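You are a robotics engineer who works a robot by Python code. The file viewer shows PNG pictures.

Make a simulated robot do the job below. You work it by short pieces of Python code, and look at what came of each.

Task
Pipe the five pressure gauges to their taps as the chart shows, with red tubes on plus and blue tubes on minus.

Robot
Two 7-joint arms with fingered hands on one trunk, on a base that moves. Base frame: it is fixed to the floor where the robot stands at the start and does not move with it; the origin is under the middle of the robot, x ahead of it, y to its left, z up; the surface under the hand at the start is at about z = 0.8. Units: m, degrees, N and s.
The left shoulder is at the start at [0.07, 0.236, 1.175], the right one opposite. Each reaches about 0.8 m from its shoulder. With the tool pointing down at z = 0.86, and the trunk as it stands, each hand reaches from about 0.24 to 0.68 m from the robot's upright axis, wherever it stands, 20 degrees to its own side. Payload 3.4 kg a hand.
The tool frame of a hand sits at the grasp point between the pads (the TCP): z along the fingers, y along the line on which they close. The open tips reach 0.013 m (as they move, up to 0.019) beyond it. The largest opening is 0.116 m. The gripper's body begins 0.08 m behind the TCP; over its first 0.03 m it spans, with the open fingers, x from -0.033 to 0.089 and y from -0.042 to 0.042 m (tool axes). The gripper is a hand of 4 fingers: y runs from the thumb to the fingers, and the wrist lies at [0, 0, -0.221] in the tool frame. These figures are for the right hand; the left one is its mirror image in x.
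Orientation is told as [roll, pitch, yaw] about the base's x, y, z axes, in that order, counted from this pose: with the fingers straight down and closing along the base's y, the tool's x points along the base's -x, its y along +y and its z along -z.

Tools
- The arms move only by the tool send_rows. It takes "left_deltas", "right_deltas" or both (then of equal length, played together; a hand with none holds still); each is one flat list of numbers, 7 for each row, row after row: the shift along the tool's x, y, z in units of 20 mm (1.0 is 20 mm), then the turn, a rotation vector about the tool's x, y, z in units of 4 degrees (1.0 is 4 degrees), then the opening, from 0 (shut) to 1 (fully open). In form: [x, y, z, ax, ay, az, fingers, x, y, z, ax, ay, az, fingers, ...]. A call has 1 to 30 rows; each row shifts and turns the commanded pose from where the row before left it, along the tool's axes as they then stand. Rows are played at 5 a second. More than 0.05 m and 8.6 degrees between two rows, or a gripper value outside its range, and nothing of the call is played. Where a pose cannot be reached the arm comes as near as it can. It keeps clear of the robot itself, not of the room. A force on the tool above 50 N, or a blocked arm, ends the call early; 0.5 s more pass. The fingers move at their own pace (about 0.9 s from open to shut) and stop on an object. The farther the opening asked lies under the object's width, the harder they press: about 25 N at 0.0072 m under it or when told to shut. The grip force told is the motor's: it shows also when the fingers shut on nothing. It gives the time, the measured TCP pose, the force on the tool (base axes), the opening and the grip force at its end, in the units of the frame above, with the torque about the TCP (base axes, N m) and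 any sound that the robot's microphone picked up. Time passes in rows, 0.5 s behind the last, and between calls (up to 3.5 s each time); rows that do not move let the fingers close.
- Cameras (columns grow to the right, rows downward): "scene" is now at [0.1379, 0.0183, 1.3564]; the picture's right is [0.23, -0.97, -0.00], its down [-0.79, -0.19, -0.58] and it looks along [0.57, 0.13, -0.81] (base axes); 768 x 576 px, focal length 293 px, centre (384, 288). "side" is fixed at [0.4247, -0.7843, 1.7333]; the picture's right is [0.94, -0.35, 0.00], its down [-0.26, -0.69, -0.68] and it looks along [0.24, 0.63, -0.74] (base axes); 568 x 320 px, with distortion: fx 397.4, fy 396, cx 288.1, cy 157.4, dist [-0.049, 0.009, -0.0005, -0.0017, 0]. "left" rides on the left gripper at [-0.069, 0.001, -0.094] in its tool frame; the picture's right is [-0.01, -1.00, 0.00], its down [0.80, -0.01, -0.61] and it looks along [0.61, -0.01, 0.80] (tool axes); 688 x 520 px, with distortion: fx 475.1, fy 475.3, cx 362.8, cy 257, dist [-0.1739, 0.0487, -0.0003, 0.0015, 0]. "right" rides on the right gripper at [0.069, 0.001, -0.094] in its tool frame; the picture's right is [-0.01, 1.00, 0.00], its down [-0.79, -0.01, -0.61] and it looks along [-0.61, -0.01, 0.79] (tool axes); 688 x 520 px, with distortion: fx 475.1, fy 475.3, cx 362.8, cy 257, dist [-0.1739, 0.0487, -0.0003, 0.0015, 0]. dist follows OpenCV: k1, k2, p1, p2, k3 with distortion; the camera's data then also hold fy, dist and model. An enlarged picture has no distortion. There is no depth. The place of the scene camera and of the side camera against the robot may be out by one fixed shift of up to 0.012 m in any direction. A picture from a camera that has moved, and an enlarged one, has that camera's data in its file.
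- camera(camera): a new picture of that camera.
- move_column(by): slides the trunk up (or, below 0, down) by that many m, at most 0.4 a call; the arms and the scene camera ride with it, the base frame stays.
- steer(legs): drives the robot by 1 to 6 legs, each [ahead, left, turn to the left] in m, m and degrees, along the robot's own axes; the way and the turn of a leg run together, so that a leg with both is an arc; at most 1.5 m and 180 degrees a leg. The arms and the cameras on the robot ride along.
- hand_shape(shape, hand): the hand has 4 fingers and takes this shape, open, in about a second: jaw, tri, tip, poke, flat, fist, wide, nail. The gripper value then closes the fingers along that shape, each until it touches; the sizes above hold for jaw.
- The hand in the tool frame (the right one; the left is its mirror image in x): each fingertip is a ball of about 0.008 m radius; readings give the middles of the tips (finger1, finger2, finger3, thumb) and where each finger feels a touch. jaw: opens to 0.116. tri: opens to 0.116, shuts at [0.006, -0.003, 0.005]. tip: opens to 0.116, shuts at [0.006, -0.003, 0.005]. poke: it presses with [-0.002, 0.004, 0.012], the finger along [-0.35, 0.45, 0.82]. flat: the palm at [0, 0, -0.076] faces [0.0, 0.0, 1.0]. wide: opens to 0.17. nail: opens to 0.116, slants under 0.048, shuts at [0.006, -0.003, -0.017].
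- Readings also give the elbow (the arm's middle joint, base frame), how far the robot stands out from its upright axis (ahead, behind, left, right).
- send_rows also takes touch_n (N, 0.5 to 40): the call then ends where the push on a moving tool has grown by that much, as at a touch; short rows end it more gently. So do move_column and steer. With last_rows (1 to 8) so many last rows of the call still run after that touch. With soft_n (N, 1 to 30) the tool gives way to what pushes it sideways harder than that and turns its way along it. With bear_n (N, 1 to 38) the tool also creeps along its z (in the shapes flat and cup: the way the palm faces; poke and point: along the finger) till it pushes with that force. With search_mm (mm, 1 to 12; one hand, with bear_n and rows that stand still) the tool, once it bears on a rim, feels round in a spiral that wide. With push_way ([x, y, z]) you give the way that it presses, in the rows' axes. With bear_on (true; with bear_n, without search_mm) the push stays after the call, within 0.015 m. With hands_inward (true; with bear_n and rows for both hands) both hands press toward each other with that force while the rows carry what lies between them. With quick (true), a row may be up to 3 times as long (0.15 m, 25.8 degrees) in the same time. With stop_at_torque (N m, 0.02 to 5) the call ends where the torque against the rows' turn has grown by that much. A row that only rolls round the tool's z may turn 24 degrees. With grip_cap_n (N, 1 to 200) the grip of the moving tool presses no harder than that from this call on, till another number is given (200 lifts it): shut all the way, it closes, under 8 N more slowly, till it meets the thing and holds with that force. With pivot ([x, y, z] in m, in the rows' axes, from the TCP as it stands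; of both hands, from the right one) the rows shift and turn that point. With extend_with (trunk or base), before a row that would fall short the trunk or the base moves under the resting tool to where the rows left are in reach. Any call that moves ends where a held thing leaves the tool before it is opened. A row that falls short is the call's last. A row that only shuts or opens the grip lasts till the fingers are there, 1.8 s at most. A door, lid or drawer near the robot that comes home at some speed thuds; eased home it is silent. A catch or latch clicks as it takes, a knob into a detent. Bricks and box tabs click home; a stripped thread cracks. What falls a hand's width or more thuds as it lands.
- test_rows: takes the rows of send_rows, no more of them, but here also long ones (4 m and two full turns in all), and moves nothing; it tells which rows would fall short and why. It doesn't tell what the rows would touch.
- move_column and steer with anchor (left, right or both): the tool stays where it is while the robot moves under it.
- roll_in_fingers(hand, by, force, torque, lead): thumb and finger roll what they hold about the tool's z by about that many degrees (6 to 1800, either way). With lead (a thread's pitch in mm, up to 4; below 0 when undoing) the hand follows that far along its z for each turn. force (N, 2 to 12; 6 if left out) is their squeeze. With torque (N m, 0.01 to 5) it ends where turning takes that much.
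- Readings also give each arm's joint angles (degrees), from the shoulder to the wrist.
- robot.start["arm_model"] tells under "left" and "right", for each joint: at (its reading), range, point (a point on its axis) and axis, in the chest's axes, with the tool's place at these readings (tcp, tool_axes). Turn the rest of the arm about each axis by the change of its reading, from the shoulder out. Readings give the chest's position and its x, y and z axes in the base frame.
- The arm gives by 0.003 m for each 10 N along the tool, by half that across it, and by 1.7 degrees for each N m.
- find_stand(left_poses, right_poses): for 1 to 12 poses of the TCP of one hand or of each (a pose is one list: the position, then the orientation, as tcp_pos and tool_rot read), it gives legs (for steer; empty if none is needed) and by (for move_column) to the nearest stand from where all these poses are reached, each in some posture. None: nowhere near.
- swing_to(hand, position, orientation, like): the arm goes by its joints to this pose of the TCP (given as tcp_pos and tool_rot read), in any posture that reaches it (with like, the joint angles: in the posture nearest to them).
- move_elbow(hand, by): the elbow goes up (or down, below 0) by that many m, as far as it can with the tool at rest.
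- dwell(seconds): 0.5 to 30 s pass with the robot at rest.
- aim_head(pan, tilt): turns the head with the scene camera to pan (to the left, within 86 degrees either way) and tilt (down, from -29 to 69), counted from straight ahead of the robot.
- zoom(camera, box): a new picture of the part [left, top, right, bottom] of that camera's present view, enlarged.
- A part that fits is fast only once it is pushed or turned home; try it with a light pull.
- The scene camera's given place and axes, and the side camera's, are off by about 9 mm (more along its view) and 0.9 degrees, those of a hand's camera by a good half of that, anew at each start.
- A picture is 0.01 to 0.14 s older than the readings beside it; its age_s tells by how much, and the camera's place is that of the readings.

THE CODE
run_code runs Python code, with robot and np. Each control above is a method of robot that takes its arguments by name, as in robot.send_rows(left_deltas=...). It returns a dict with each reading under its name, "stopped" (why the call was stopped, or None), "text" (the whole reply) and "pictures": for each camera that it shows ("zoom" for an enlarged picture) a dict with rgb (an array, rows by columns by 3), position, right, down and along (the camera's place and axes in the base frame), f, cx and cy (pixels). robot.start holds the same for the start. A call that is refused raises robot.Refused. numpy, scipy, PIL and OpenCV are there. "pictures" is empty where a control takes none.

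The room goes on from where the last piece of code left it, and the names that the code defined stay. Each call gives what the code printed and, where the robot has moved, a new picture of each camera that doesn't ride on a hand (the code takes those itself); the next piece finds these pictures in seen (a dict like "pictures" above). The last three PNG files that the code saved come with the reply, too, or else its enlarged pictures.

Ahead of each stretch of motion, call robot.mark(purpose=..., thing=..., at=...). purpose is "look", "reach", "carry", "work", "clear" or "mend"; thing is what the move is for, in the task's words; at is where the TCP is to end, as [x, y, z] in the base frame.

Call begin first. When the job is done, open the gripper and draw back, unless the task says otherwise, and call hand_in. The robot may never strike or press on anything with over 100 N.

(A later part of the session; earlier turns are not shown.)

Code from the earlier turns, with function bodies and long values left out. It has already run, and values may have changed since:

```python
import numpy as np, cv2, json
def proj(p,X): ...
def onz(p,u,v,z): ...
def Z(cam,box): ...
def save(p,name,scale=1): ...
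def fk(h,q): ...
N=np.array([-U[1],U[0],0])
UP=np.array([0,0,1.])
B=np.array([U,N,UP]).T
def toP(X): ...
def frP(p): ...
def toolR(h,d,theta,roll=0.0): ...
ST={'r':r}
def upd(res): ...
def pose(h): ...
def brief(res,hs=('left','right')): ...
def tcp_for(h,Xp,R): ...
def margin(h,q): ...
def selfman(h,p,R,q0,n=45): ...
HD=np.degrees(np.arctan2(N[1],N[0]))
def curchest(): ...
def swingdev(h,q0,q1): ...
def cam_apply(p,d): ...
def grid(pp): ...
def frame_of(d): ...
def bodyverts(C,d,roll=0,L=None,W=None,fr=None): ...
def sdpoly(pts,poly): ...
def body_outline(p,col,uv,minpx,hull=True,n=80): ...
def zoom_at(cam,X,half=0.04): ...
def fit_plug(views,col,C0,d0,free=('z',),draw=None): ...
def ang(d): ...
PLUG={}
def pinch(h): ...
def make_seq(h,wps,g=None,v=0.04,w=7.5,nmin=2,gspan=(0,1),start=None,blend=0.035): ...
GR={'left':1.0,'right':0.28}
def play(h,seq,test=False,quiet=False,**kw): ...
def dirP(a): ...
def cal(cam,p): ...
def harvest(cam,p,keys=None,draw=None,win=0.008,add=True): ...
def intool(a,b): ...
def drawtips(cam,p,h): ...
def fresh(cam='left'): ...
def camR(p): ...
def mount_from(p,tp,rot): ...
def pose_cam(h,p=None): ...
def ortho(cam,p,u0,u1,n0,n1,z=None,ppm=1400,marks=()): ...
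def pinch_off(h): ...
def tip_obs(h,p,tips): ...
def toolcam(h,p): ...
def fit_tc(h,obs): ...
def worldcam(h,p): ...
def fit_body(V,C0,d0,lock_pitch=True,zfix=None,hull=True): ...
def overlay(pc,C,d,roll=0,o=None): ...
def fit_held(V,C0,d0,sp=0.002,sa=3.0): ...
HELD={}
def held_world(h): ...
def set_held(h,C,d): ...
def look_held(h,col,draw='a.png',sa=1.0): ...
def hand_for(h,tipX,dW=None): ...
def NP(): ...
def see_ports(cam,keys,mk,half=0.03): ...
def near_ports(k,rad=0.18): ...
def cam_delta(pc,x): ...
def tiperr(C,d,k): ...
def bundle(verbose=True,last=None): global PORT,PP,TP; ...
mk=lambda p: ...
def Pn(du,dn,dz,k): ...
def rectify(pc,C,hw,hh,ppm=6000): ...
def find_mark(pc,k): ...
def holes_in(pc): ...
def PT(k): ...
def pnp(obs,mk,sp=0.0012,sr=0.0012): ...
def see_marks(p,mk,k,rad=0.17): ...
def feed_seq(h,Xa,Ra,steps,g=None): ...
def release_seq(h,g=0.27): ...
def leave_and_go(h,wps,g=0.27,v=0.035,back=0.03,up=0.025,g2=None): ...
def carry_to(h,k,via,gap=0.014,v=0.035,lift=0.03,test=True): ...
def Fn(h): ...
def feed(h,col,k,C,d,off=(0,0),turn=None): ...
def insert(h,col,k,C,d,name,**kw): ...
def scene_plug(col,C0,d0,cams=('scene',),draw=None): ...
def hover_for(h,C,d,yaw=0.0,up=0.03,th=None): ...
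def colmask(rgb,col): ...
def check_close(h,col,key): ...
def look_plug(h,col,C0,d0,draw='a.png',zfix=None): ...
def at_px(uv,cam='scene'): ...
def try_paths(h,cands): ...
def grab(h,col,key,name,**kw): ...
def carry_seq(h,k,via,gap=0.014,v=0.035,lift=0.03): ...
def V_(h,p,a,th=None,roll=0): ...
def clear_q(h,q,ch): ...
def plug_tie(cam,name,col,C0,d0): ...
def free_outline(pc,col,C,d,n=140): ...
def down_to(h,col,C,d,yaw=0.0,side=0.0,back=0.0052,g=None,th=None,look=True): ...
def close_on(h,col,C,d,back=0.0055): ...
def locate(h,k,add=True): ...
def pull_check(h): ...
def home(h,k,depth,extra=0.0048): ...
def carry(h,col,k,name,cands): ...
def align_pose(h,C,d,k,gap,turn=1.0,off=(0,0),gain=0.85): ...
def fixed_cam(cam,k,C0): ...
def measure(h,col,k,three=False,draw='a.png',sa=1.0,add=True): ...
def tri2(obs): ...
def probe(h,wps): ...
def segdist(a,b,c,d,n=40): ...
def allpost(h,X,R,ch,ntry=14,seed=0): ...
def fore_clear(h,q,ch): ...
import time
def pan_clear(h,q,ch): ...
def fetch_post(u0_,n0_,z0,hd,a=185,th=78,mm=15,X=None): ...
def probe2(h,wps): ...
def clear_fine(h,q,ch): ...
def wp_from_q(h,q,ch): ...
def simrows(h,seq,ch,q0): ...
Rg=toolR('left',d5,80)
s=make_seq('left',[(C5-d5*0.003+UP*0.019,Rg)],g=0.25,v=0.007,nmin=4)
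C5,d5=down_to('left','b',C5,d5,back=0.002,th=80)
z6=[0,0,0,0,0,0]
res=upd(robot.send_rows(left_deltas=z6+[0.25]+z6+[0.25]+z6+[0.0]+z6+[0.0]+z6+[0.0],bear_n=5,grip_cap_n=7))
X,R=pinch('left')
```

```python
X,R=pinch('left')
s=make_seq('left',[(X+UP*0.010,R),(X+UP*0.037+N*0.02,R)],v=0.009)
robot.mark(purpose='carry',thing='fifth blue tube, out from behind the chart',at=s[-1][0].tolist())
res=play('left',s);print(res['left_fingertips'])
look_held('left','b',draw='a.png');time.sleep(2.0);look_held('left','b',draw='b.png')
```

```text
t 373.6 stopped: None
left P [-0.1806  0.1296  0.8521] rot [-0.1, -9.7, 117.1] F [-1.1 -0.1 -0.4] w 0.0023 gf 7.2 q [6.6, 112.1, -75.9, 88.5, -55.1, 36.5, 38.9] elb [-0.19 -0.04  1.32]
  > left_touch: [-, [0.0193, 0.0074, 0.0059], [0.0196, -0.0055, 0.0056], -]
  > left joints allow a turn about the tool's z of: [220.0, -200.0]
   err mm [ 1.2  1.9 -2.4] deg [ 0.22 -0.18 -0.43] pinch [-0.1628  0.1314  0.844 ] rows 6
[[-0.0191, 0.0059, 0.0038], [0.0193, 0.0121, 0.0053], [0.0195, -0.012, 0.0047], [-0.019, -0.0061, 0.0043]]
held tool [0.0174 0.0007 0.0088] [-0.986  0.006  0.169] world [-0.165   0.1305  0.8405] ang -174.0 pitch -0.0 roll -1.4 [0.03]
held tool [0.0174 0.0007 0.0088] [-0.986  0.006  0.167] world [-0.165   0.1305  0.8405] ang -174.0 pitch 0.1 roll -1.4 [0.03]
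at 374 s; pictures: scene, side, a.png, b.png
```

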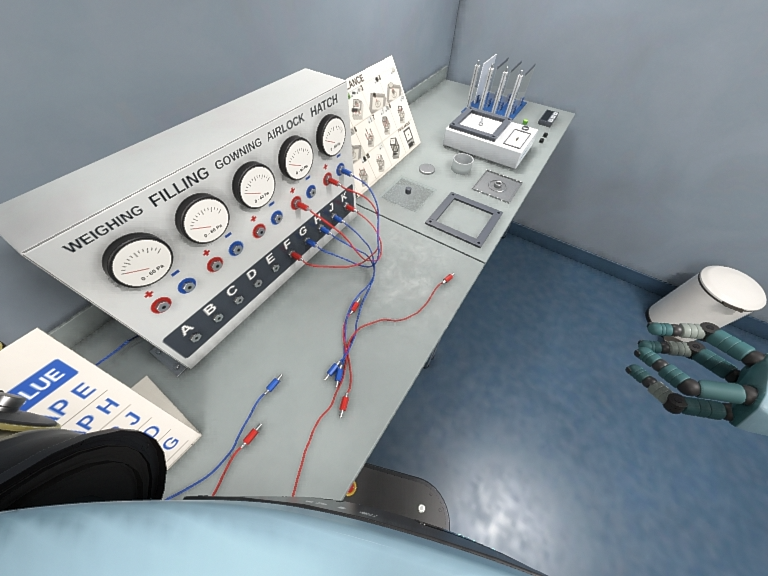

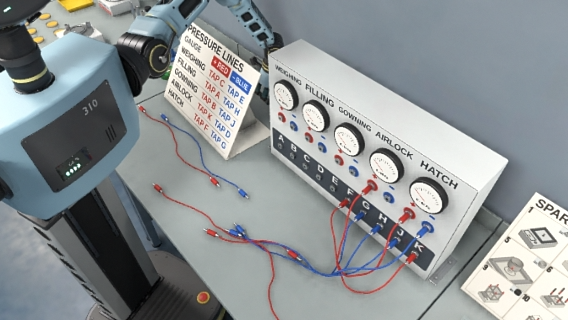

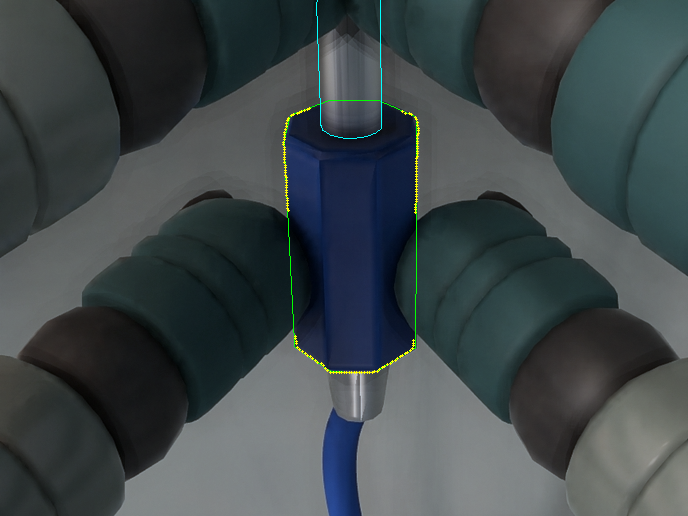

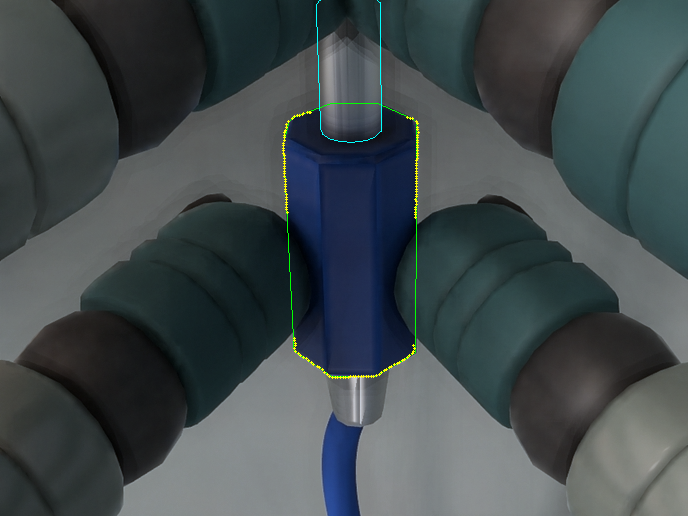

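```python
print(ST['r']['trunk travel left (down, up)'])
robot.mark(purpose='carry',thing='fifth blue tube, out from behind the chart',at=(pose('left')[0]+UP*0.175).tolist())
res=upd(robot.move_column(by=0.175));brief(res,('left',));print(res['left_fingertips'],toP(res['chest position']))
look_held('left','b',draw='a.png');save(robot.camera(camera='left')['pictures']['left'],'b.png')
```

```text
[-0.748, 0.192]
t 376.3 stopped: None
left P [-0.1812  0.1299  1.0266] rot [-0.1, -9.7, 117.0] F [-0.1 -0.3  0. ] w 0.0023 gf 6.5 q [7.0, 112.0, -76.0, 88.5, -55.4, 36.5, 39.1] elb [-0.19 -0.04  1.5 ]
  > left_touch: [-, [0.0184, 0.007, 0.006], [0.0193, -0.0056, 0.0069], -]
[[-0.0191, 0.0059, 0.0038], [0.0193, 0.0121, 0.0053], [0.0195, -0.012, 0.0047], [-0.019, -0.0061, 0.0043]] [-0.0775282  -0.53237006  1.417     ]
held tool [0.0174 0.0008 0.0089] [-0.987  0.004  0.164] world [-0.1656  0.1306  1.0149] ang -174.2 pitch 0.3 roll -0.8 [0.03]
at 377 s; pictures: scene, side, a.png, b.png
```

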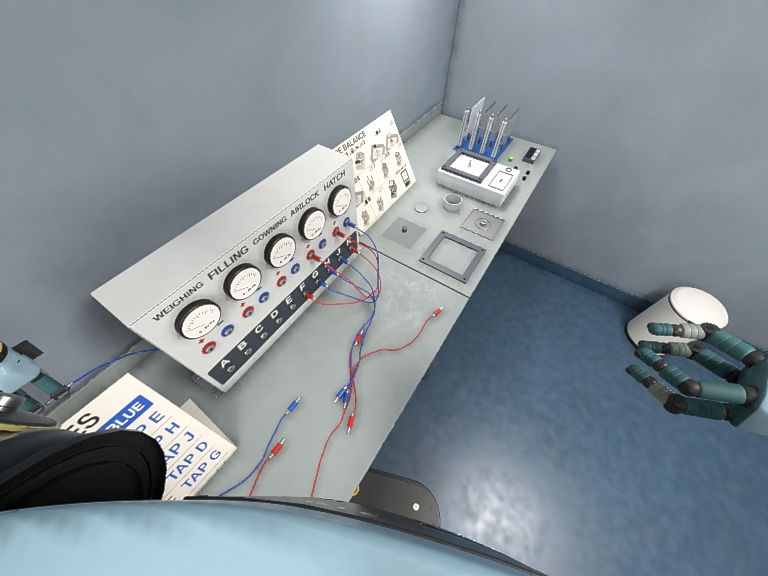

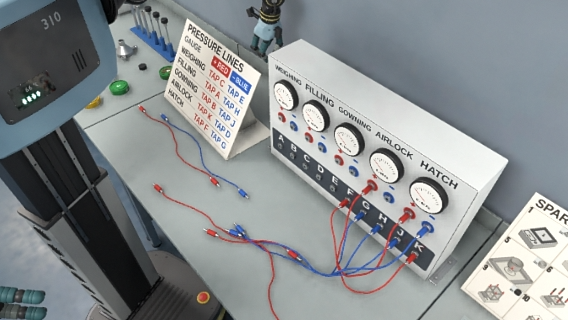

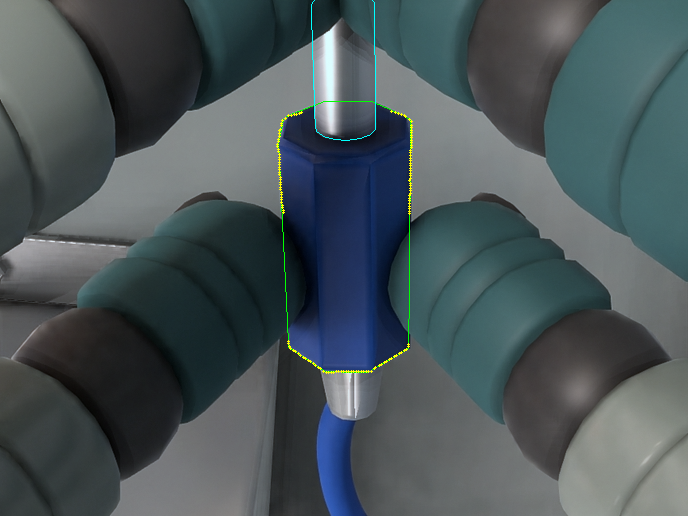

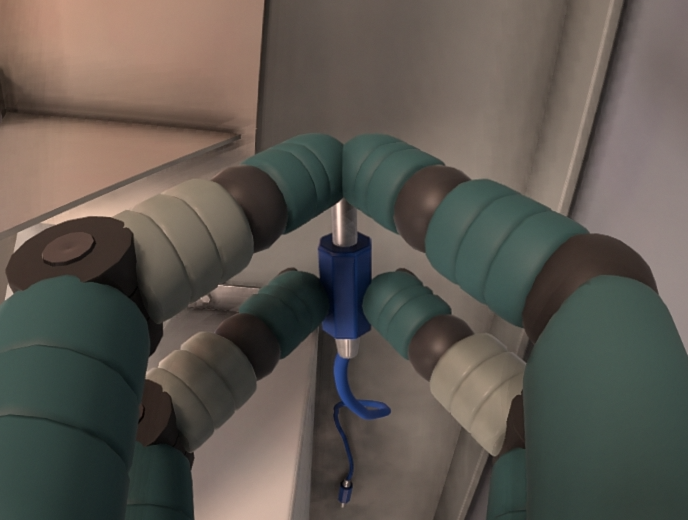

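```python
X,R=pinch('left');ch=curchest();q=np.array(ST['r']['left_joint angles'])
def RL(a,th): return toolR('left',dirP(a),th)
W1=[(frP([-0.15,0.135,1.15]),R),(frP([-0.085,0.135,1.33]),RL(185,80))]
W2=[(frP([-0.08,-0.10,1.33]),RL(185,80)),(frP([0.15,-0.24,1.33]),RL(182,80)),(frP([0.38,-0.26,1.31]),RL(180,85))]
W3=[(frP([0.15,-0.225,1.0]),RL(182,80)),(frP([-0.03,-0.275,0.82]),RL(185,80))]
s1=make_seq('left',W1,v=0.03);s2=make_seq('left',W2,start=W1[-1],v=0.03);s3=make_seq('left',W3,start=W2[-1],v=0.03)
print(len(s1),len(s2),len(s3))
Q=simrows('left',s1+s2+s3,ch,q)
for qq,s in list(zip(Q,s1+s2+s3))[::4]: print(toP(s[0]).round(3),qq.round(0),toP(ch[0]+ch[1]@fk('left',qq)[2][3]).round(2))
print(play('left',(s1+s2+s3)[1::2][:30],test=True))
```

```text
12 26 23
[-0.18   0.13   1.041] [  7. 114. -75.  90. -55.  38.  39.] [-0.19 -0.04  1.5 ]
[-0.166  0.133  1.158] [ 12. 131. -71.  97. -50.  50.  36.] [-0.2  -0.08  1.57]
[-0.128  0.133  1.269] [ 13. 142. -60.  96. -45.  66.  35.] [-0.2  -0.12  1.61]
[-0.102  0.119  1.338] [ 14. 148. -52.  95. -41.  76.  36.] [-0.19 -0.14  1.63]
[-0.1    0.001  1.338] [ 25. 166. -52. 124. -39.  72.  44.] [-0.22 -0.24  1.66]
[-0.083 -0.108  1.338] [ 35. 182. -41. 144. -30.  74.  50.] [-0.23 -0.33  1.65]
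[ 0.016 -0.17   1.338] [ 25. 181. -14. 143. -11.  70.  64.] [-0.18 -0.32  1.68]
[ 0.117 -0.23   1.338] [  9. 184.   6. 131.   3.  68.  75.] [-0.11 -0.31  1.69]
[ 0.23  -0.249  1.329] [-10. 189.  11. 109.   6.  67.  79.] [-0.01 -0.3   1.68]
[ 0.347 -0.259  1.318] [-32. 194.   9.  79.   7.  73.  82.] [ 0.08 -0.3   1.63]
[ 0.318 -0.253  1.258] [-32. 194.   9.  91.   7.  61.  81.] [ 0.08 -0.29  1.63]
[ 0.248 -0.243  1.165] [-35. 193.   9. 110.   7.  41.  79.] [ 0.09 -0.29  1.62]
[ 0.179 -0.233  1.071] [-47. 191.   5. 120.   7.  22.  76.] [ 0.12 -0.26  1.58]
[ 0.105 -0.233  0.981] [-65. 189.   2. 122.   6.   2.  75.] [ 0.16 -0.24  1.5 ]
[ 0.024 -0.256  0.9  ] [-87. 188.   1. 120.   7. -17.  75.] [ 0.17 -0.23  1.4 ]
[-0.048 -0.277  0.828] [-108.  187.   -1.  109.    6.  -28.   76.] [ 0.15 -0.23  1.3 ]
left hand would fall short: row 11, 12, 18, 19, 20, 21, 26, 27, 28, 29, 30 (row 11: joint 4 at its end (1 is at the shoulder); short by 0.01 m and 0.0 degrees; another posture of the arm reaches the last pose; with extend_with the robot looks for a place from which the rows are in reach)
left fingertips at the last pose, as now bent (base frame): [[0.398, 0.007, 0.839], [0.409, -0.029, 0.832], [0.431, -0.018, 0.832], [0.409, 0.013, 0.839]]
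at 377 s; pictures: scene, side
```

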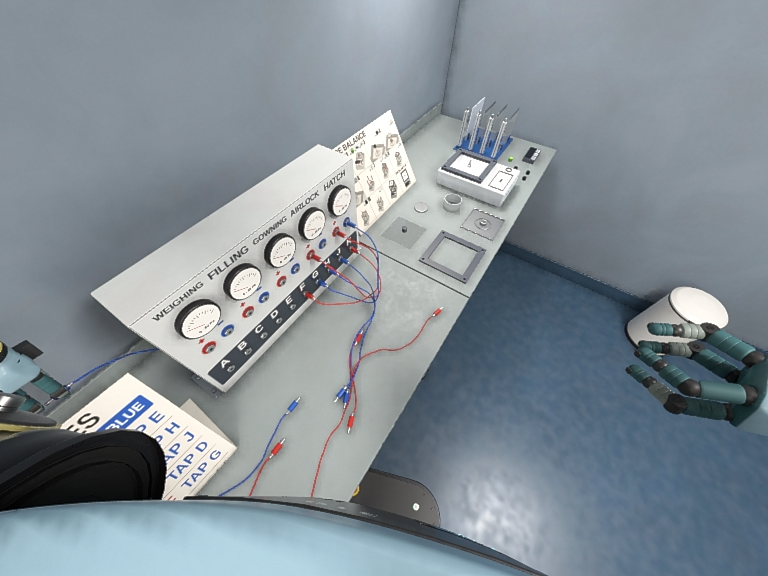

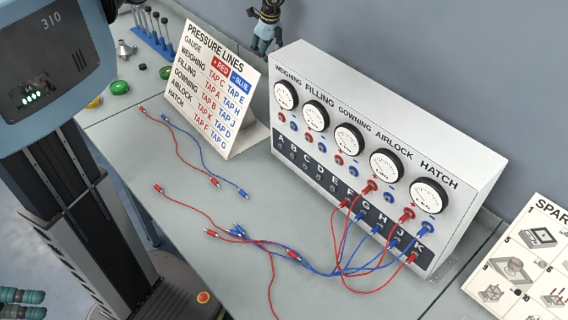

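```python
W1=[(frP([-0.16,0.135,1.15]),R),(frP([-0.09,0.135,1.335]),RL(185,80))]
W2=[(frP([-0.08,-0.055,1.335]),RL(185,80)),(frP([0.05,-0.09,1.335]),RL(185,80))]
s1=make_seq('left',W1,v=0.025);s2=make_seq('left',W2,start=W1[-1],v=0.025)
t=play('left',s1+s2,test=True) if len(s1+s2)<=30 else play('left',(s1+s2)[1::2],test=True);print(t)
if t.startswith('every'):
    robot.mark(purpose='carry',thing='fifth blue tube, out from behind the chart',at=s1[-1][0].tolist())
    res=play('left',s1);time.sleep(1.5);look_held('left','b',draw=None)
    save(robot.camera(camera='left')['pictures']['left'],'a.png')
    save(zoom_at('side',frP([-0.05,0.13,1.0]),0.22),'b.png');save(zoom_at('scene',frP([-0.05,0.13,1.0]),0.28),'c.png')
```

```text
every row is in reach
left fingertips at the last pose, as now bent (base frame): [[0.594, 0.01, 1.343], [0.605, -0.026, 1.336], [0.627, -0.016, 1.336], [0.604, 0.015, 1.343]]
t 380.5 stopped: None
left P [-0.1072  0.1327  1.3452] rot [-0.1, -10.1, 116.6] F [0.1 0.1 0.1] w 0.0015 gf 6.7 q [25.2, 138.2, -48.3, 90.3, -54.6, 86.8, 41.2] elb [-0.23 -0.12  1.59]
  > left joints allow a turn about the tool's z of: [220.0, -140.0]
  > heard: thud
   err mm [ 0.6 -0.7  2. ] deg [0.09 0.11 0.16] pinch [-0.0895  0.1344  1.3369] rows 15
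Traceback (most recent call last):
  File "code47", line 43, in look_held
    C,d,ro,e=fit_held([(pc,o,s,1)],C0,d0,sa=sa);set_held(h,C,d)
             ~~~~~~~~^^^^^^^^^^^^^^^^^^^^^^^^^^
  File "code47", line 33, in fit_held
    for c in (2.0,0.5,0.2): s=least_squares(f,x,args=(c,),x_scale=[1e-3]*3+[3,10,3]);x=s.x
                              ~~~~~~~~~~~~~^^^^^^^^^^^^^^^^^^^^^^^^^^^^^^^^^^^^^^^^^
  File "code47", line 30, in f
    e=sdpoly(o,proj(pc,vv))/s*1000;out.append(np.sign(e)*np.sqrt(np.log1p((e/c)**2))*c/0.15*w*np.sqrt(12/len(o)))
      ~~~~~~^^^^^^^^^^^^^^^
  File "code33", line 15, in sdpoly
    return (pts@n.T-(h*n).sum(1)).max(1)
            ~~~^~~~
ValueError: matmul: Input operand 0 does not have enough dimensions (has 0, gufunc core with signature (n?,k),(k,m?)->(n?,m?) requires 1)
at 381 s; pictures: scene, side, 1338_zoom.png
```

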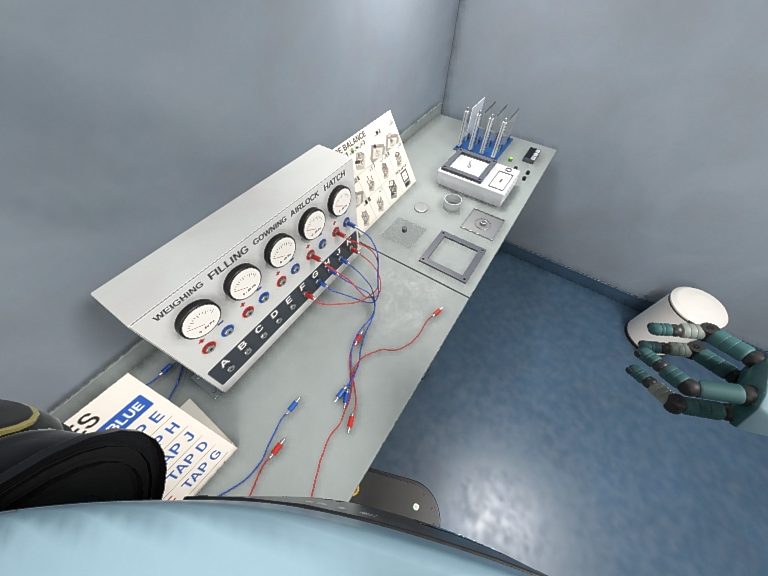

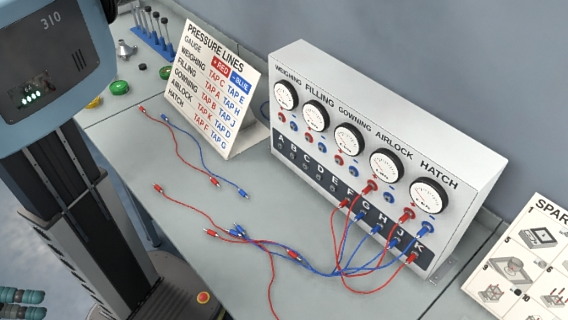

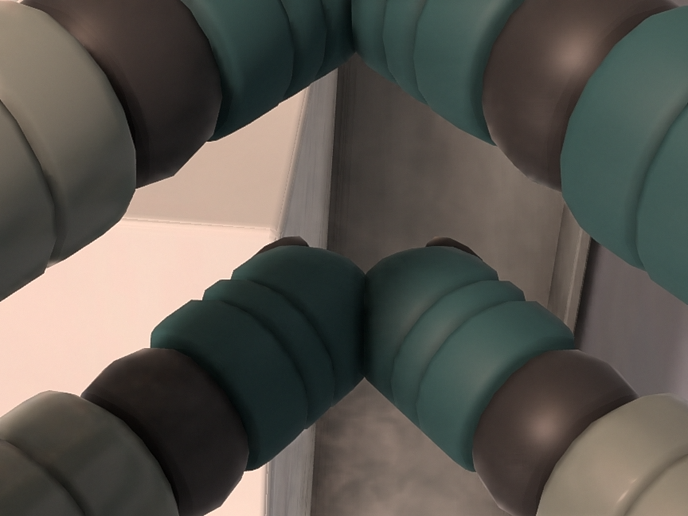

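```python
pl=worldcam('left',robot.camera(camera='left')['pictures']['left']);save(pl,'a.png')
save(zoom_at('side',frP([-0.1,0.12,0.81]),0.10),'b.png');save(zoom_at('scene',frP([-0.05,0.13,0.81]),0.14),'c.png')
```

```text
at 381 s; pictures: a.png, b.png, c.png
```

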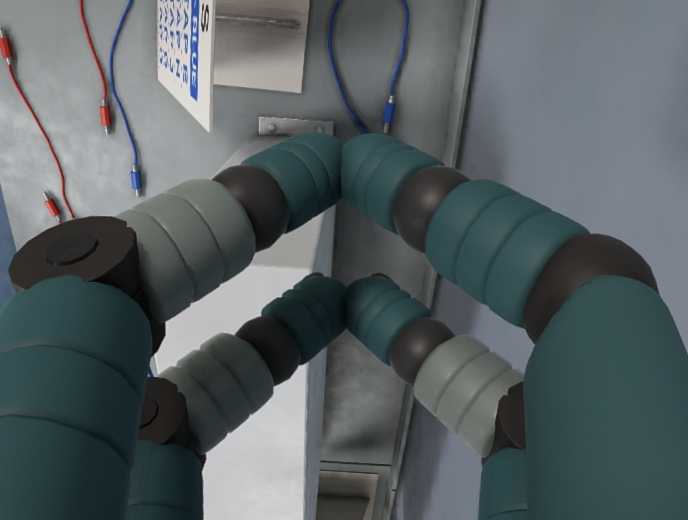

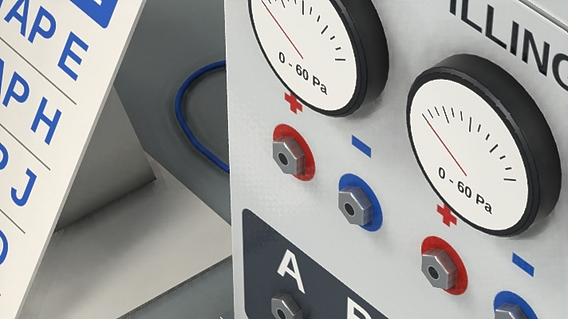

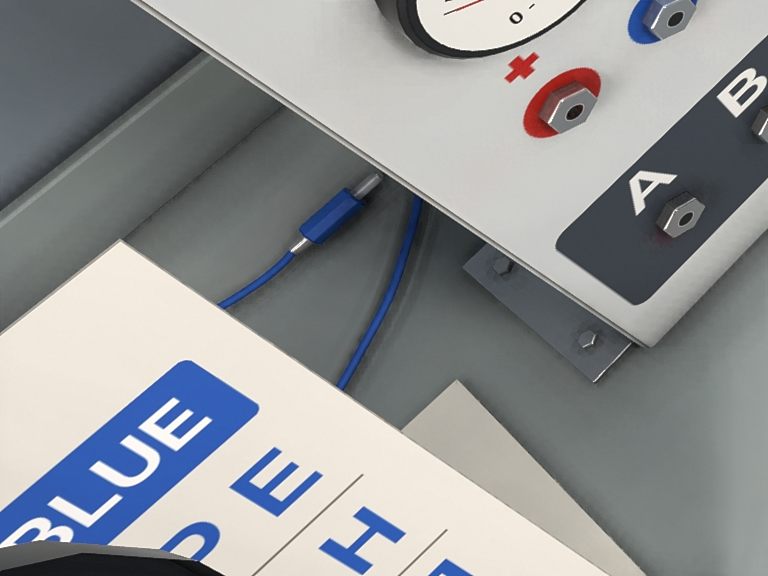

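```python
C5=onz(pl,389,110,0.8064);print(toP(C5))
C5,d5=look_plug('left','b',C5,dirP(-8),draw='a.png');PLUG['b5']=(C5,d5)
scene_plug('b',C5,d5,draw='b.png')
print('lip foot',toP(onz(pl,458,60,0.8)).round(3),toP(onz(pl,445,160,0.8)).round(3),'panel rear foot',toP(onz(pl,331,330,0.8)).round(3),toP(onz(pl,318,480,0.8)).round(3),'flange',toP(onz(pl,333,122,0.803)).round(3),toP(onz(pl,259,118,0.803)).round(3))
print('tube',[toP(onz(pl,*uv,0.802)).round(3)[:2].tolist() for uv in ((409,15),(403,60),(331,40),(345,100),(362,130))])
zl=worldcam('left',Z('left',[250,0,520,200]));save(zl,'c.png')
ch=curchest();cu=toP(ch[0]);hdn=ST['r']['robot x, y, heading'][2]-HD
for th in (35,40,45,50,55):
  for z0 in (1.18,1.25):
    ch2=(ch[0]+UP*(z0-cu[2]),ch[1]);Rg=toolR('left',d5,th);X=tcp_for('left',C5-d5*0.005+UP*0.002,Rg)
    qs=[q for q in selfman('left',ch2[1].T@(X-ch2[0]),ch2[1].T@Rg,[0,110,-70,80,120,-50,50],30) if margin('left',q)>12]
    if not qs: print(th,z0,None);continue
    q=max(qs,key=lambda q:fore_clear('left',q,ch2));print(th,z0,q.round(0),round(fore_clear('left',q,ch2),3),round(pan_clear('left',q,ch2),3))
```

```text
[-0.05107112  0.1758006   0.8064    ]
plug [-0.0476  0.1763  0.8047] ang -4.1 roll 1.5 res [0.03]
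 seen [-0.0435  0.1864  0.8064] 0.1 rms 0.22
lip foot [-0.124  0.257  0.8  ] [0.01  0.261 0.8  ] panel rear foot [0.31  0.122 0.8  ] [0.702 0.117 0.8  ] flange [-0.028  0.104  0.803] [-0.025  0.004  0.803]
tube [[-0.171, 0.188], [-0.116, 0.187], [-0.132, 0.093], [-0.058, 0.117], [-0.02, 0.143]]
35 1.18 [ 154.  134. -124.   53.  103.  -84.   -7.] 0.074 0.076
35 1.25 None
40 1.18 [ 153.  135. -123.   58.   97.  -84.   -2.] 0.07 0.075
40 1.25 None
45 1.18 [ 151.  134. -124.   62.   94.  -82.    3.] 0.062 0.074
45 1.25 None
50 1.18 [ 152.  135. -124.   66.   87.  -83.    7.] 0.058 0.073
50 1.25 [-45.  69.  14.  52. 148. -56. -16.] 0.033 0.073
55 1.18 [ 153.  135. -124.   69.   81.  -84.   11.] 0.054 0.072
55 1.25 None
at 381 s; pictures: a.png, b.png, c.png
```

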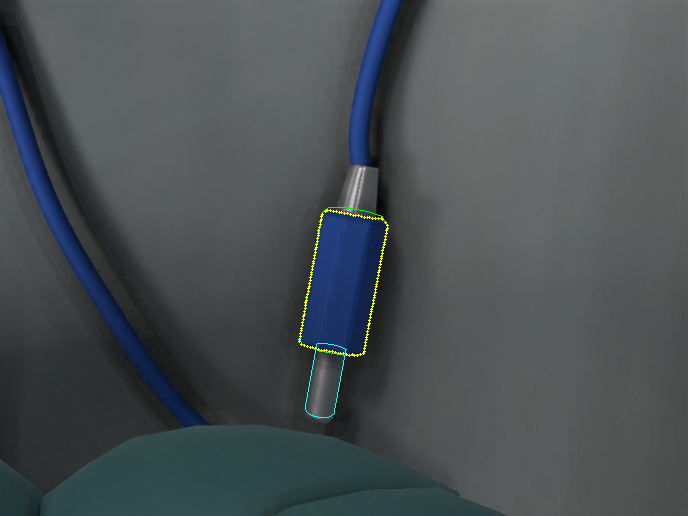

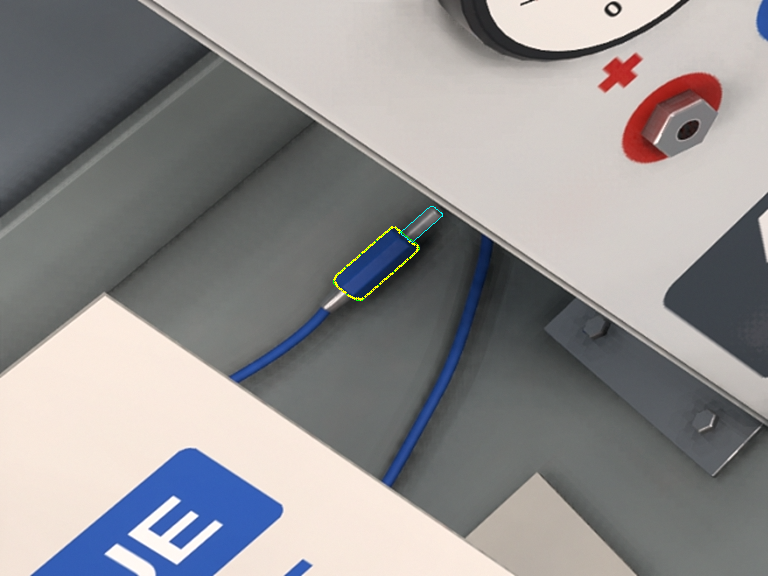

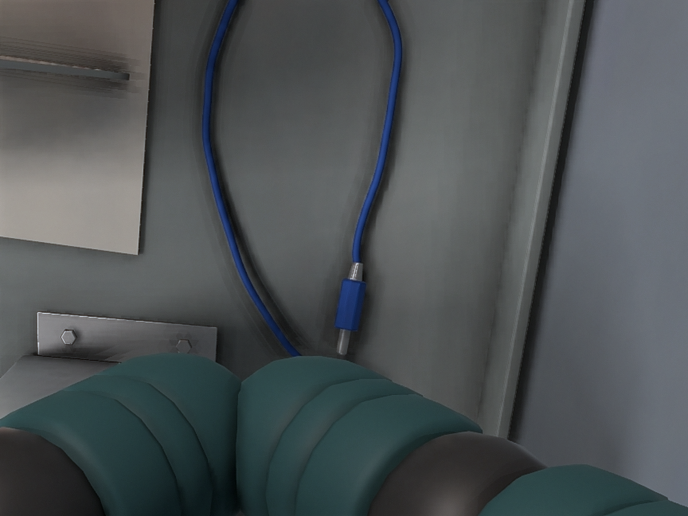

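```python
C5=frP([-0.047,0.177,0.8064]);d5=dirP(-3)
def search(th,ch2,mm=12):
    Rg=toolR('left',d5,th);X=tcp_for('left',C5-d5*0.005+UP*0.002,Rg)
    qs=[q for q in allpost('left',X,Rg,ch2,10) if margin('left',q)>mm];out=[]
    for sg in (1,-1):
        qq=[q for q in qs if q[5]*sg>0]
        if qq:
            q=max(qq,key=lambda q:fore_clear('left',q,ch2)-0.00003*abs(q[0]));out.append((q.round(0).astype(int).tolist(),round(fore_clear('left',q,ch2),3)))
    return out
for th in (20,30,40,50):
  for z0 in (1.12,1.18,1.25):
    print(th,z0,search(th,(ch[0]+UP*(z0-cu[2]),ch[1])))
```

```text
20 1.12 [([-53, 58, 42, 51, -22, 78, 159], np.float64(0.082)), ([-12, 41, 76, 51, 90, -102, -5], np.float64(0.142))]
20 1.18 [([-1, 45, 81, 31, -107, 103, 159], np.float64(0.092)), ([-24, 74, -36, 31, -151, -85, -42], np.float64(0.03))]
20 1.25 []
30 1.12 [([103, 116, -131, 61, -14, 68, 160], np.float64(0.038)), ([-10, 39, 77, 61, 79, -103, 1], np.float64(0.132))]
30 1.18 [([-46, 59, 34, 49, -31, 72, 160], np.float64(0.041)), ([-47, 60, 32, 48, 152, -72, -21], np.float64(0.038))]
30 1.25 []
40 1.12 [([-33, 112, -64, 69, 60, 74, 128], np.float64(0.049)), ([-10, 39, 74, 69, 72, -103, 7], np.float64(0.117))]
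40 1.18 [([-52, 103, -43, 59, 58, 71, 128], np.float64(0.055)), ([-1, 36, 77, 59, 58, -102, -5], np.float64(0.092))]
40 1.25 [([41, 78, -134, 40, 53, 70, 131], np.float64(0.046)), ([40, 79, -132, 40, -127, -70, -49], np.float64(0.046))]
50 1.12 [([-34, 119, -63, 75, 56, 65, 132], np.float64(0.066)), ([-14, 41, 69, 74, 69, -101, 13], np.float64(0.101))]
50 1.18 [([-48, 111, -49, 67, 57, 62, 130], np.float64(0.074)), ([-1, 35, 73, 67, 51, -102, 1], np.float64(0.082))]
50 1.25 [([58, 88, -132, 53, 27, 54, 141], np.float64(0.069)), ([6, 34, 76, 53, 41, -96, -11], np.float64(0.045))]
at 381 s; pictures: none, as the robot has not moved
```

```python
robot.mark(purpose='mend',thing='fifth blue tube behind the chart',at=frP([-0.05,0.177,0.80]).tolist())
res=upd(robot.hand_shape(shape='nail',hand='left'));GR['left']=1.0;brief(res,('left',));print(res['left_fingertips'],res['left_shape'])
save(robot.camera(camera='left')['pictures']['left'],'a.png')
```

```text
t 382.3 stopped: None
left P [-0.1072  0.1327  1.3454] rot [0.0, -10.3, 116.5] F [ 0.  -0.8  0.1] w 0.1148 gf 0.0 q [25.2, 138.3, -48.3, 90.3, -54.6, 86.8, 41.1] elb [-0.23 -0.13  1.6 ]
[[-0.0195, 0.0623, 0.0055], [0.0187, 0.0607, 0.0064], [0.0189, -0.062, 0.0057], [-0.0186, -0.0617, 0.0057]] nail
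at 382 s; pictures: scene, side, a.png
```

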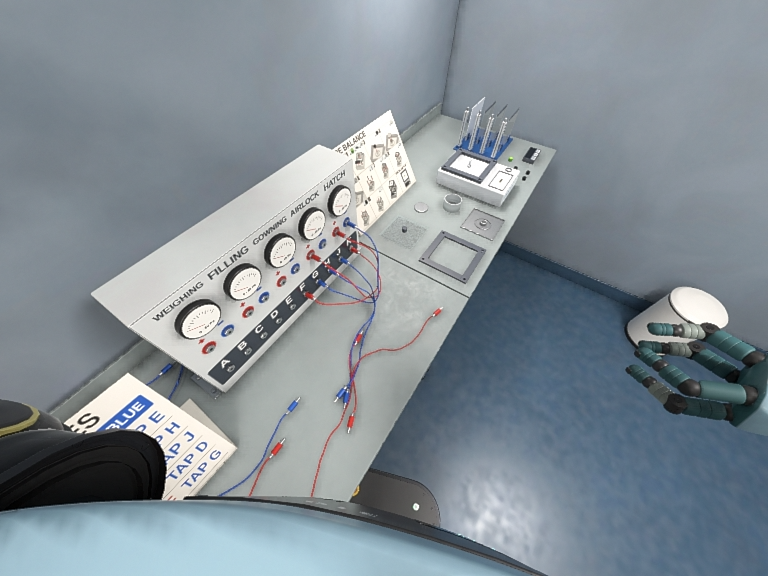

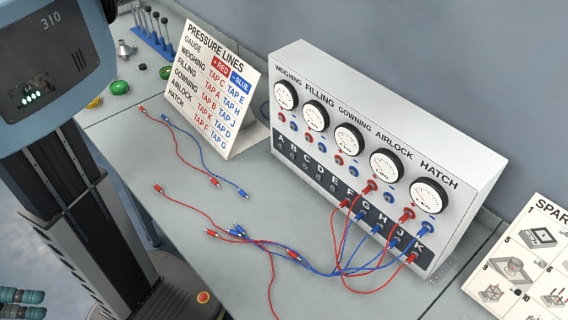

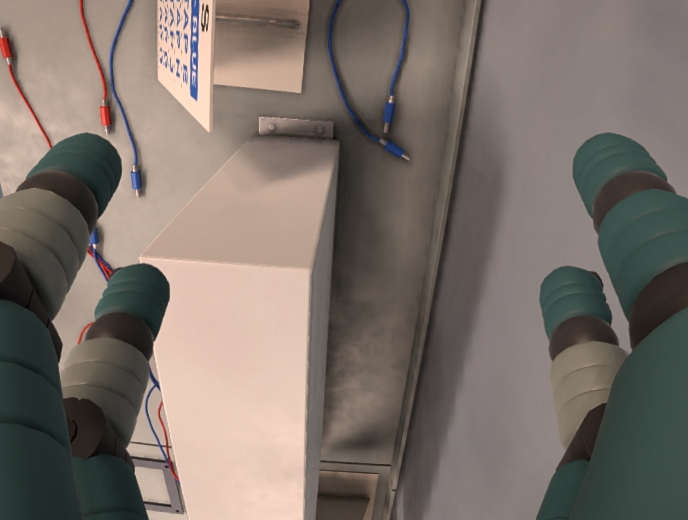

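```python
ch=curchest();q=np.array(ST['r']['left_joint angles']);Rn=toolR('left',-d5,92)
def seq_tcp(h,wps,**kw):
    return make_seq(h,[(p+R@pinch_off(h),R) for p,R in wps],**kw)
s=seq_tcp('left',[(frP([-0.085,0.172,1.18]),Rn),(frP([-0.075,0.177,1.03]),Rn)],g=0.23,v=0.035,gspan=(0,0.4))
Q=simrows('left',s,ch,q);print(Q[-1].round(0));ch2=(ch[0]-UP*0.2,ch[1])
Q2=simrows('left',[(frP([-0.056,0.177,0.797]),Rn,0)],ch2,Q[-1]);print(Q2[-1].round(0),fore_clear('left',Q2[-1],ch2),pan_clear('left',Q2[-1],ch2))
t=play('left',s,test=True);print(t)
if t.startswith('every'):
    robot.mark(purpose='mend',thing='fifth blue tube behind the chart',at=s[-1][0].tolist())
    res=play('left',s);print(res['left_fingertips']);save(robot.camera(camera='left')['pictures']['left'],'a.png');save(zoom_at('side',pose('left')[0]+UP*0.05,0.09),'b.png')
```

```text
[ 28. 101. -75.  75. -61.  48.  31.]
[ 27.  94. -74.  70. -64.  47.  33.] 0.07441864687750524 0.08291951025183086
every row is in reach
left fingertips at the last pose, as now bent (base frame): [[0.754, 0.191, 1.022], [0.768, 0.156, 1.024], [0.884, 0.195, 1.024], [0.872, 0.231, 1.022]]
t 385.1 stopped: None
left P [-0.0743  0.1755  1.0288] rot [-0.1, 2.1, 108.8] F [0.  0.  0.6] w 0.0266 gf 0.0 q [29.4, 100.8, -77.1, 75.6, -60.9, 47.4, 31.0] elb [-0.2  -0.04  1.44]
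  > left joints allow a turn about the tool's z of: [200.0, -140.0]
   err mm [ 0.7 -1.5 -1.2] deg [ 0.09 -0.1   0.38] pinch [-0.0552  0.1746  1.0245] rows 11
[[-0.0192, 0.0204, -0.0175], [0.0189, 0.0204, -0.0172], [0.0187, -0.0212, -0.0182], [-0.0187, -0.0219, -0.0163]]
at 385 s; pictures: scene, side, a.png, b.png
```

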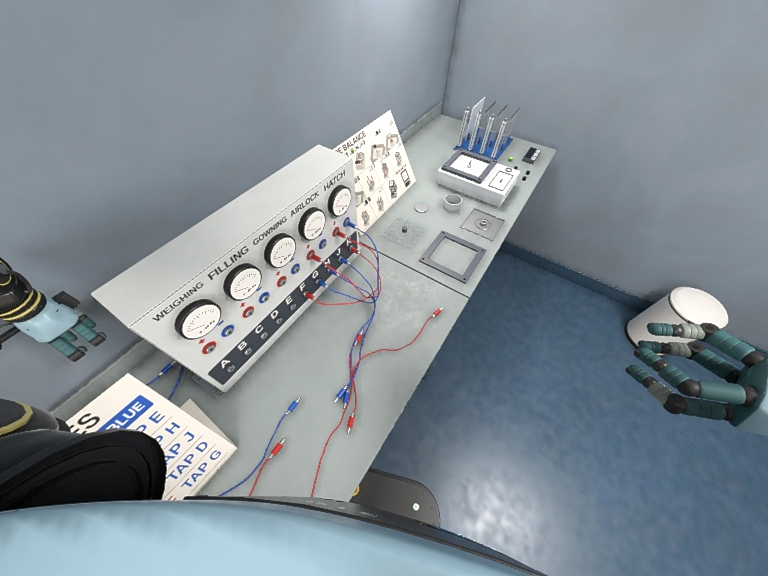

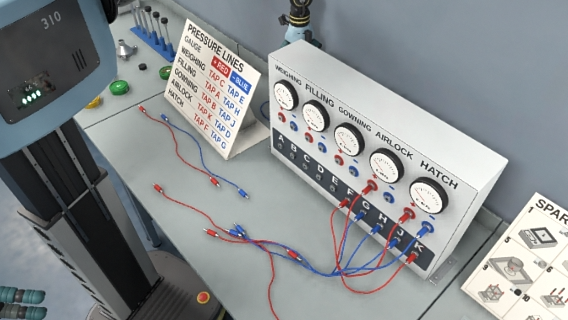

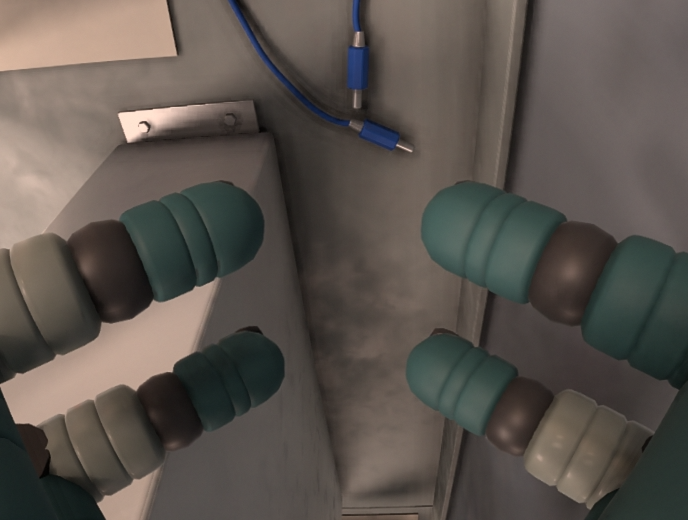

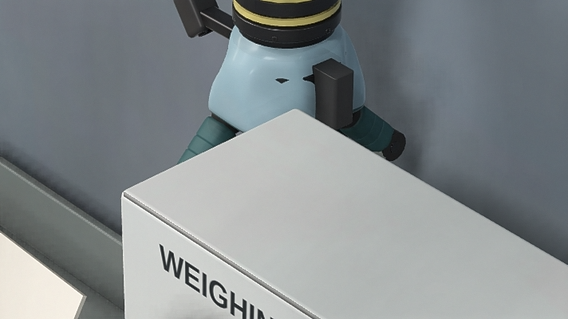

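```python
p,R=pose('left')
zk=cal('side',zoom_at('side',p+UP*0.03+N*0.04,0.05));save(cv2.resize(zk['rgb'],None,fx=2,fy=2),'a.png')
zc=cal('scene',zoom_at('scene',p+UP*0.03,0.09));im=zc['rgb'].copy()
for y in (-0.08,-0.07,-0.06,0.06,0.07,0.08):
  for z in (-0.03,-0.04,-0.05):
    c=proj(zc,p+R@np.array([0.019,y,z]));cv2.circle(im,(int(c[0]),int(c[1])),2,(255,0,0) if z==-0.04 else (0,255,0),-1)
save(im,'b.png')
im=cv2.resize(zk['rgb'],None,fx=2,fy=2)
for y in (-0.08,-0.07,-0.06):
  for z in (-0.03,-0.04,-0.05):
    c=proj(zk,p+R@np.array([0.019,y,z]))*2;cv2.circle(im,(int(c[0]),int(c[1])),3,(255,0,0) if z==-0.04 else (0,255,0),-1)
save(im,'a.png');print((R[:,1]@B).round(2))
pl2=worldcam('left',robot.camera(camera='left')['pictures']['left'])
print('lip foot',toP(onz(pl2,486,60,0.8)).round(3),toP(onz(pl2,478,160,0.8)).round(3))
for z in (0.83,0.85,0.87): print('lip top front',z,toP(onz(pl2,514,60,z)).round(3),'rear',toP(onz(pl2,523,60,z)).round(3),'from above',toP(onz(pl,468,60,z)).round(3))
C5,d5=look_plug('left','b',C5,d5,draw='c.png')
```

```text
[-0.05 -1.   -0.  ]
lip foot [-0.048  0.258  0.8  ] [0.026 0.259 0.8  ]
lip top front 0.83 [-0.057  0.267  0.83 ] rear [-0.057  0.273  0.83 ] from above [-0.126  0.264  0.83 ]
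lip top front 0.85 [-0.063  0.261  0.85 ] rear [-0.063  0.266  0.85 ] from above [-0.127  0.259  0.85 ]
lip top front 0.87 [-0.069  0.255  0.87 ] rear [-0.069  0.26   0.87 ] from above [-0.128  0.255  0.87 ]
plug [-0.0481  0.1746  0.8075] ang -4.6 roll 0.2 res [0.06]
at 385 s; pictures: b.png, a.png, c.png
```

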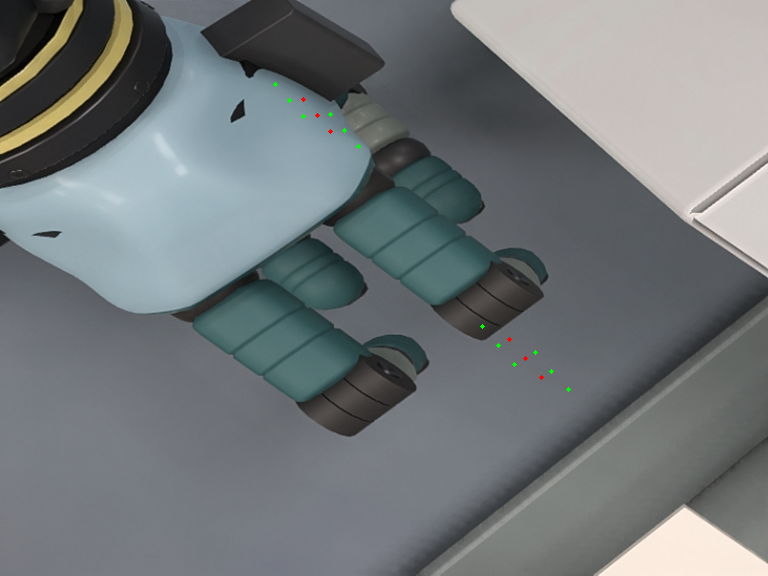

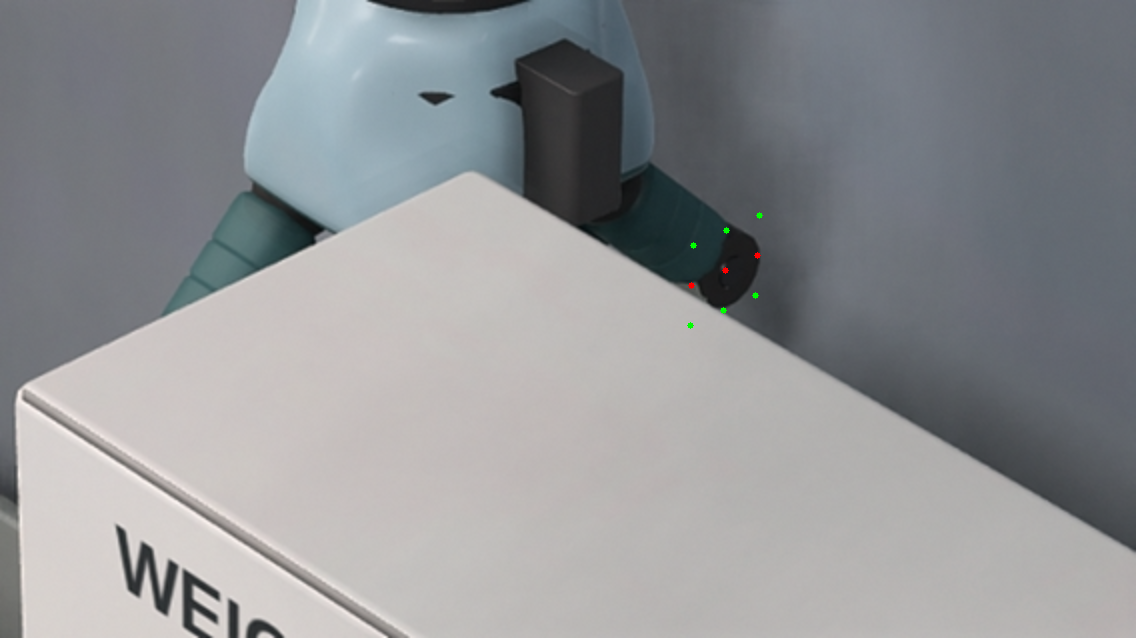

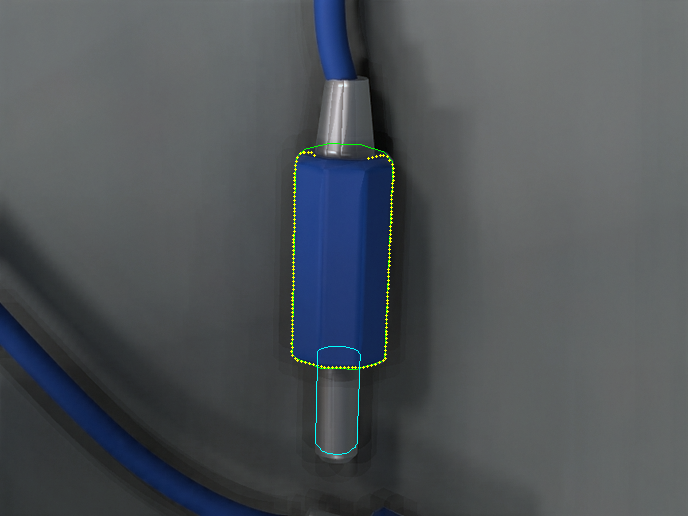

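```python
robot.mark(purpose='mend',thing='fifth blue tube behind the chart',at=(pose('left')[0]-UP*0.19).tolist())
res=upd(robot.move_column(by=-0.19));brief(res,('left',))
ch=curchest();q=np.array(res['left_joint angles']);print(toP(ch[0]),'forearm',fore_clear('left',q,ch),pan_clear('left',q,ch))
save(robot.camera(camera='left')['pictures']['left'],'b.png')
try: C5,d5=look_plug('left','b',C5,d5,draw='a.png')
except Exception as e: print(e)
save(zoom_at('scene',frP([-0.06,0.17,0.84]),0.12),'c.png')
```

```text
t 387.8 stopped: None
left P [-0.0736  0.1774  0.8388] rot [-0.2, 2.1, 108.8] F [-0.2  0.3 -0.5] w 0.0266 gf 0.2 q [32.5, 100.9, -79.4, 75.7, -61.9, 47.8, 31.4] elb [-0.2  -0.03  1.25]
[-0.07673752 -0.5311764   1.2282    ] forearm 0.10235923405364467 0.09768866418528638
plug [-0.0468  0.1761  0.8077] ang -4.6 roll 0.2 res [0.03]
at 388 s; pictures: scene, side, b.png, a.png, c.png
```

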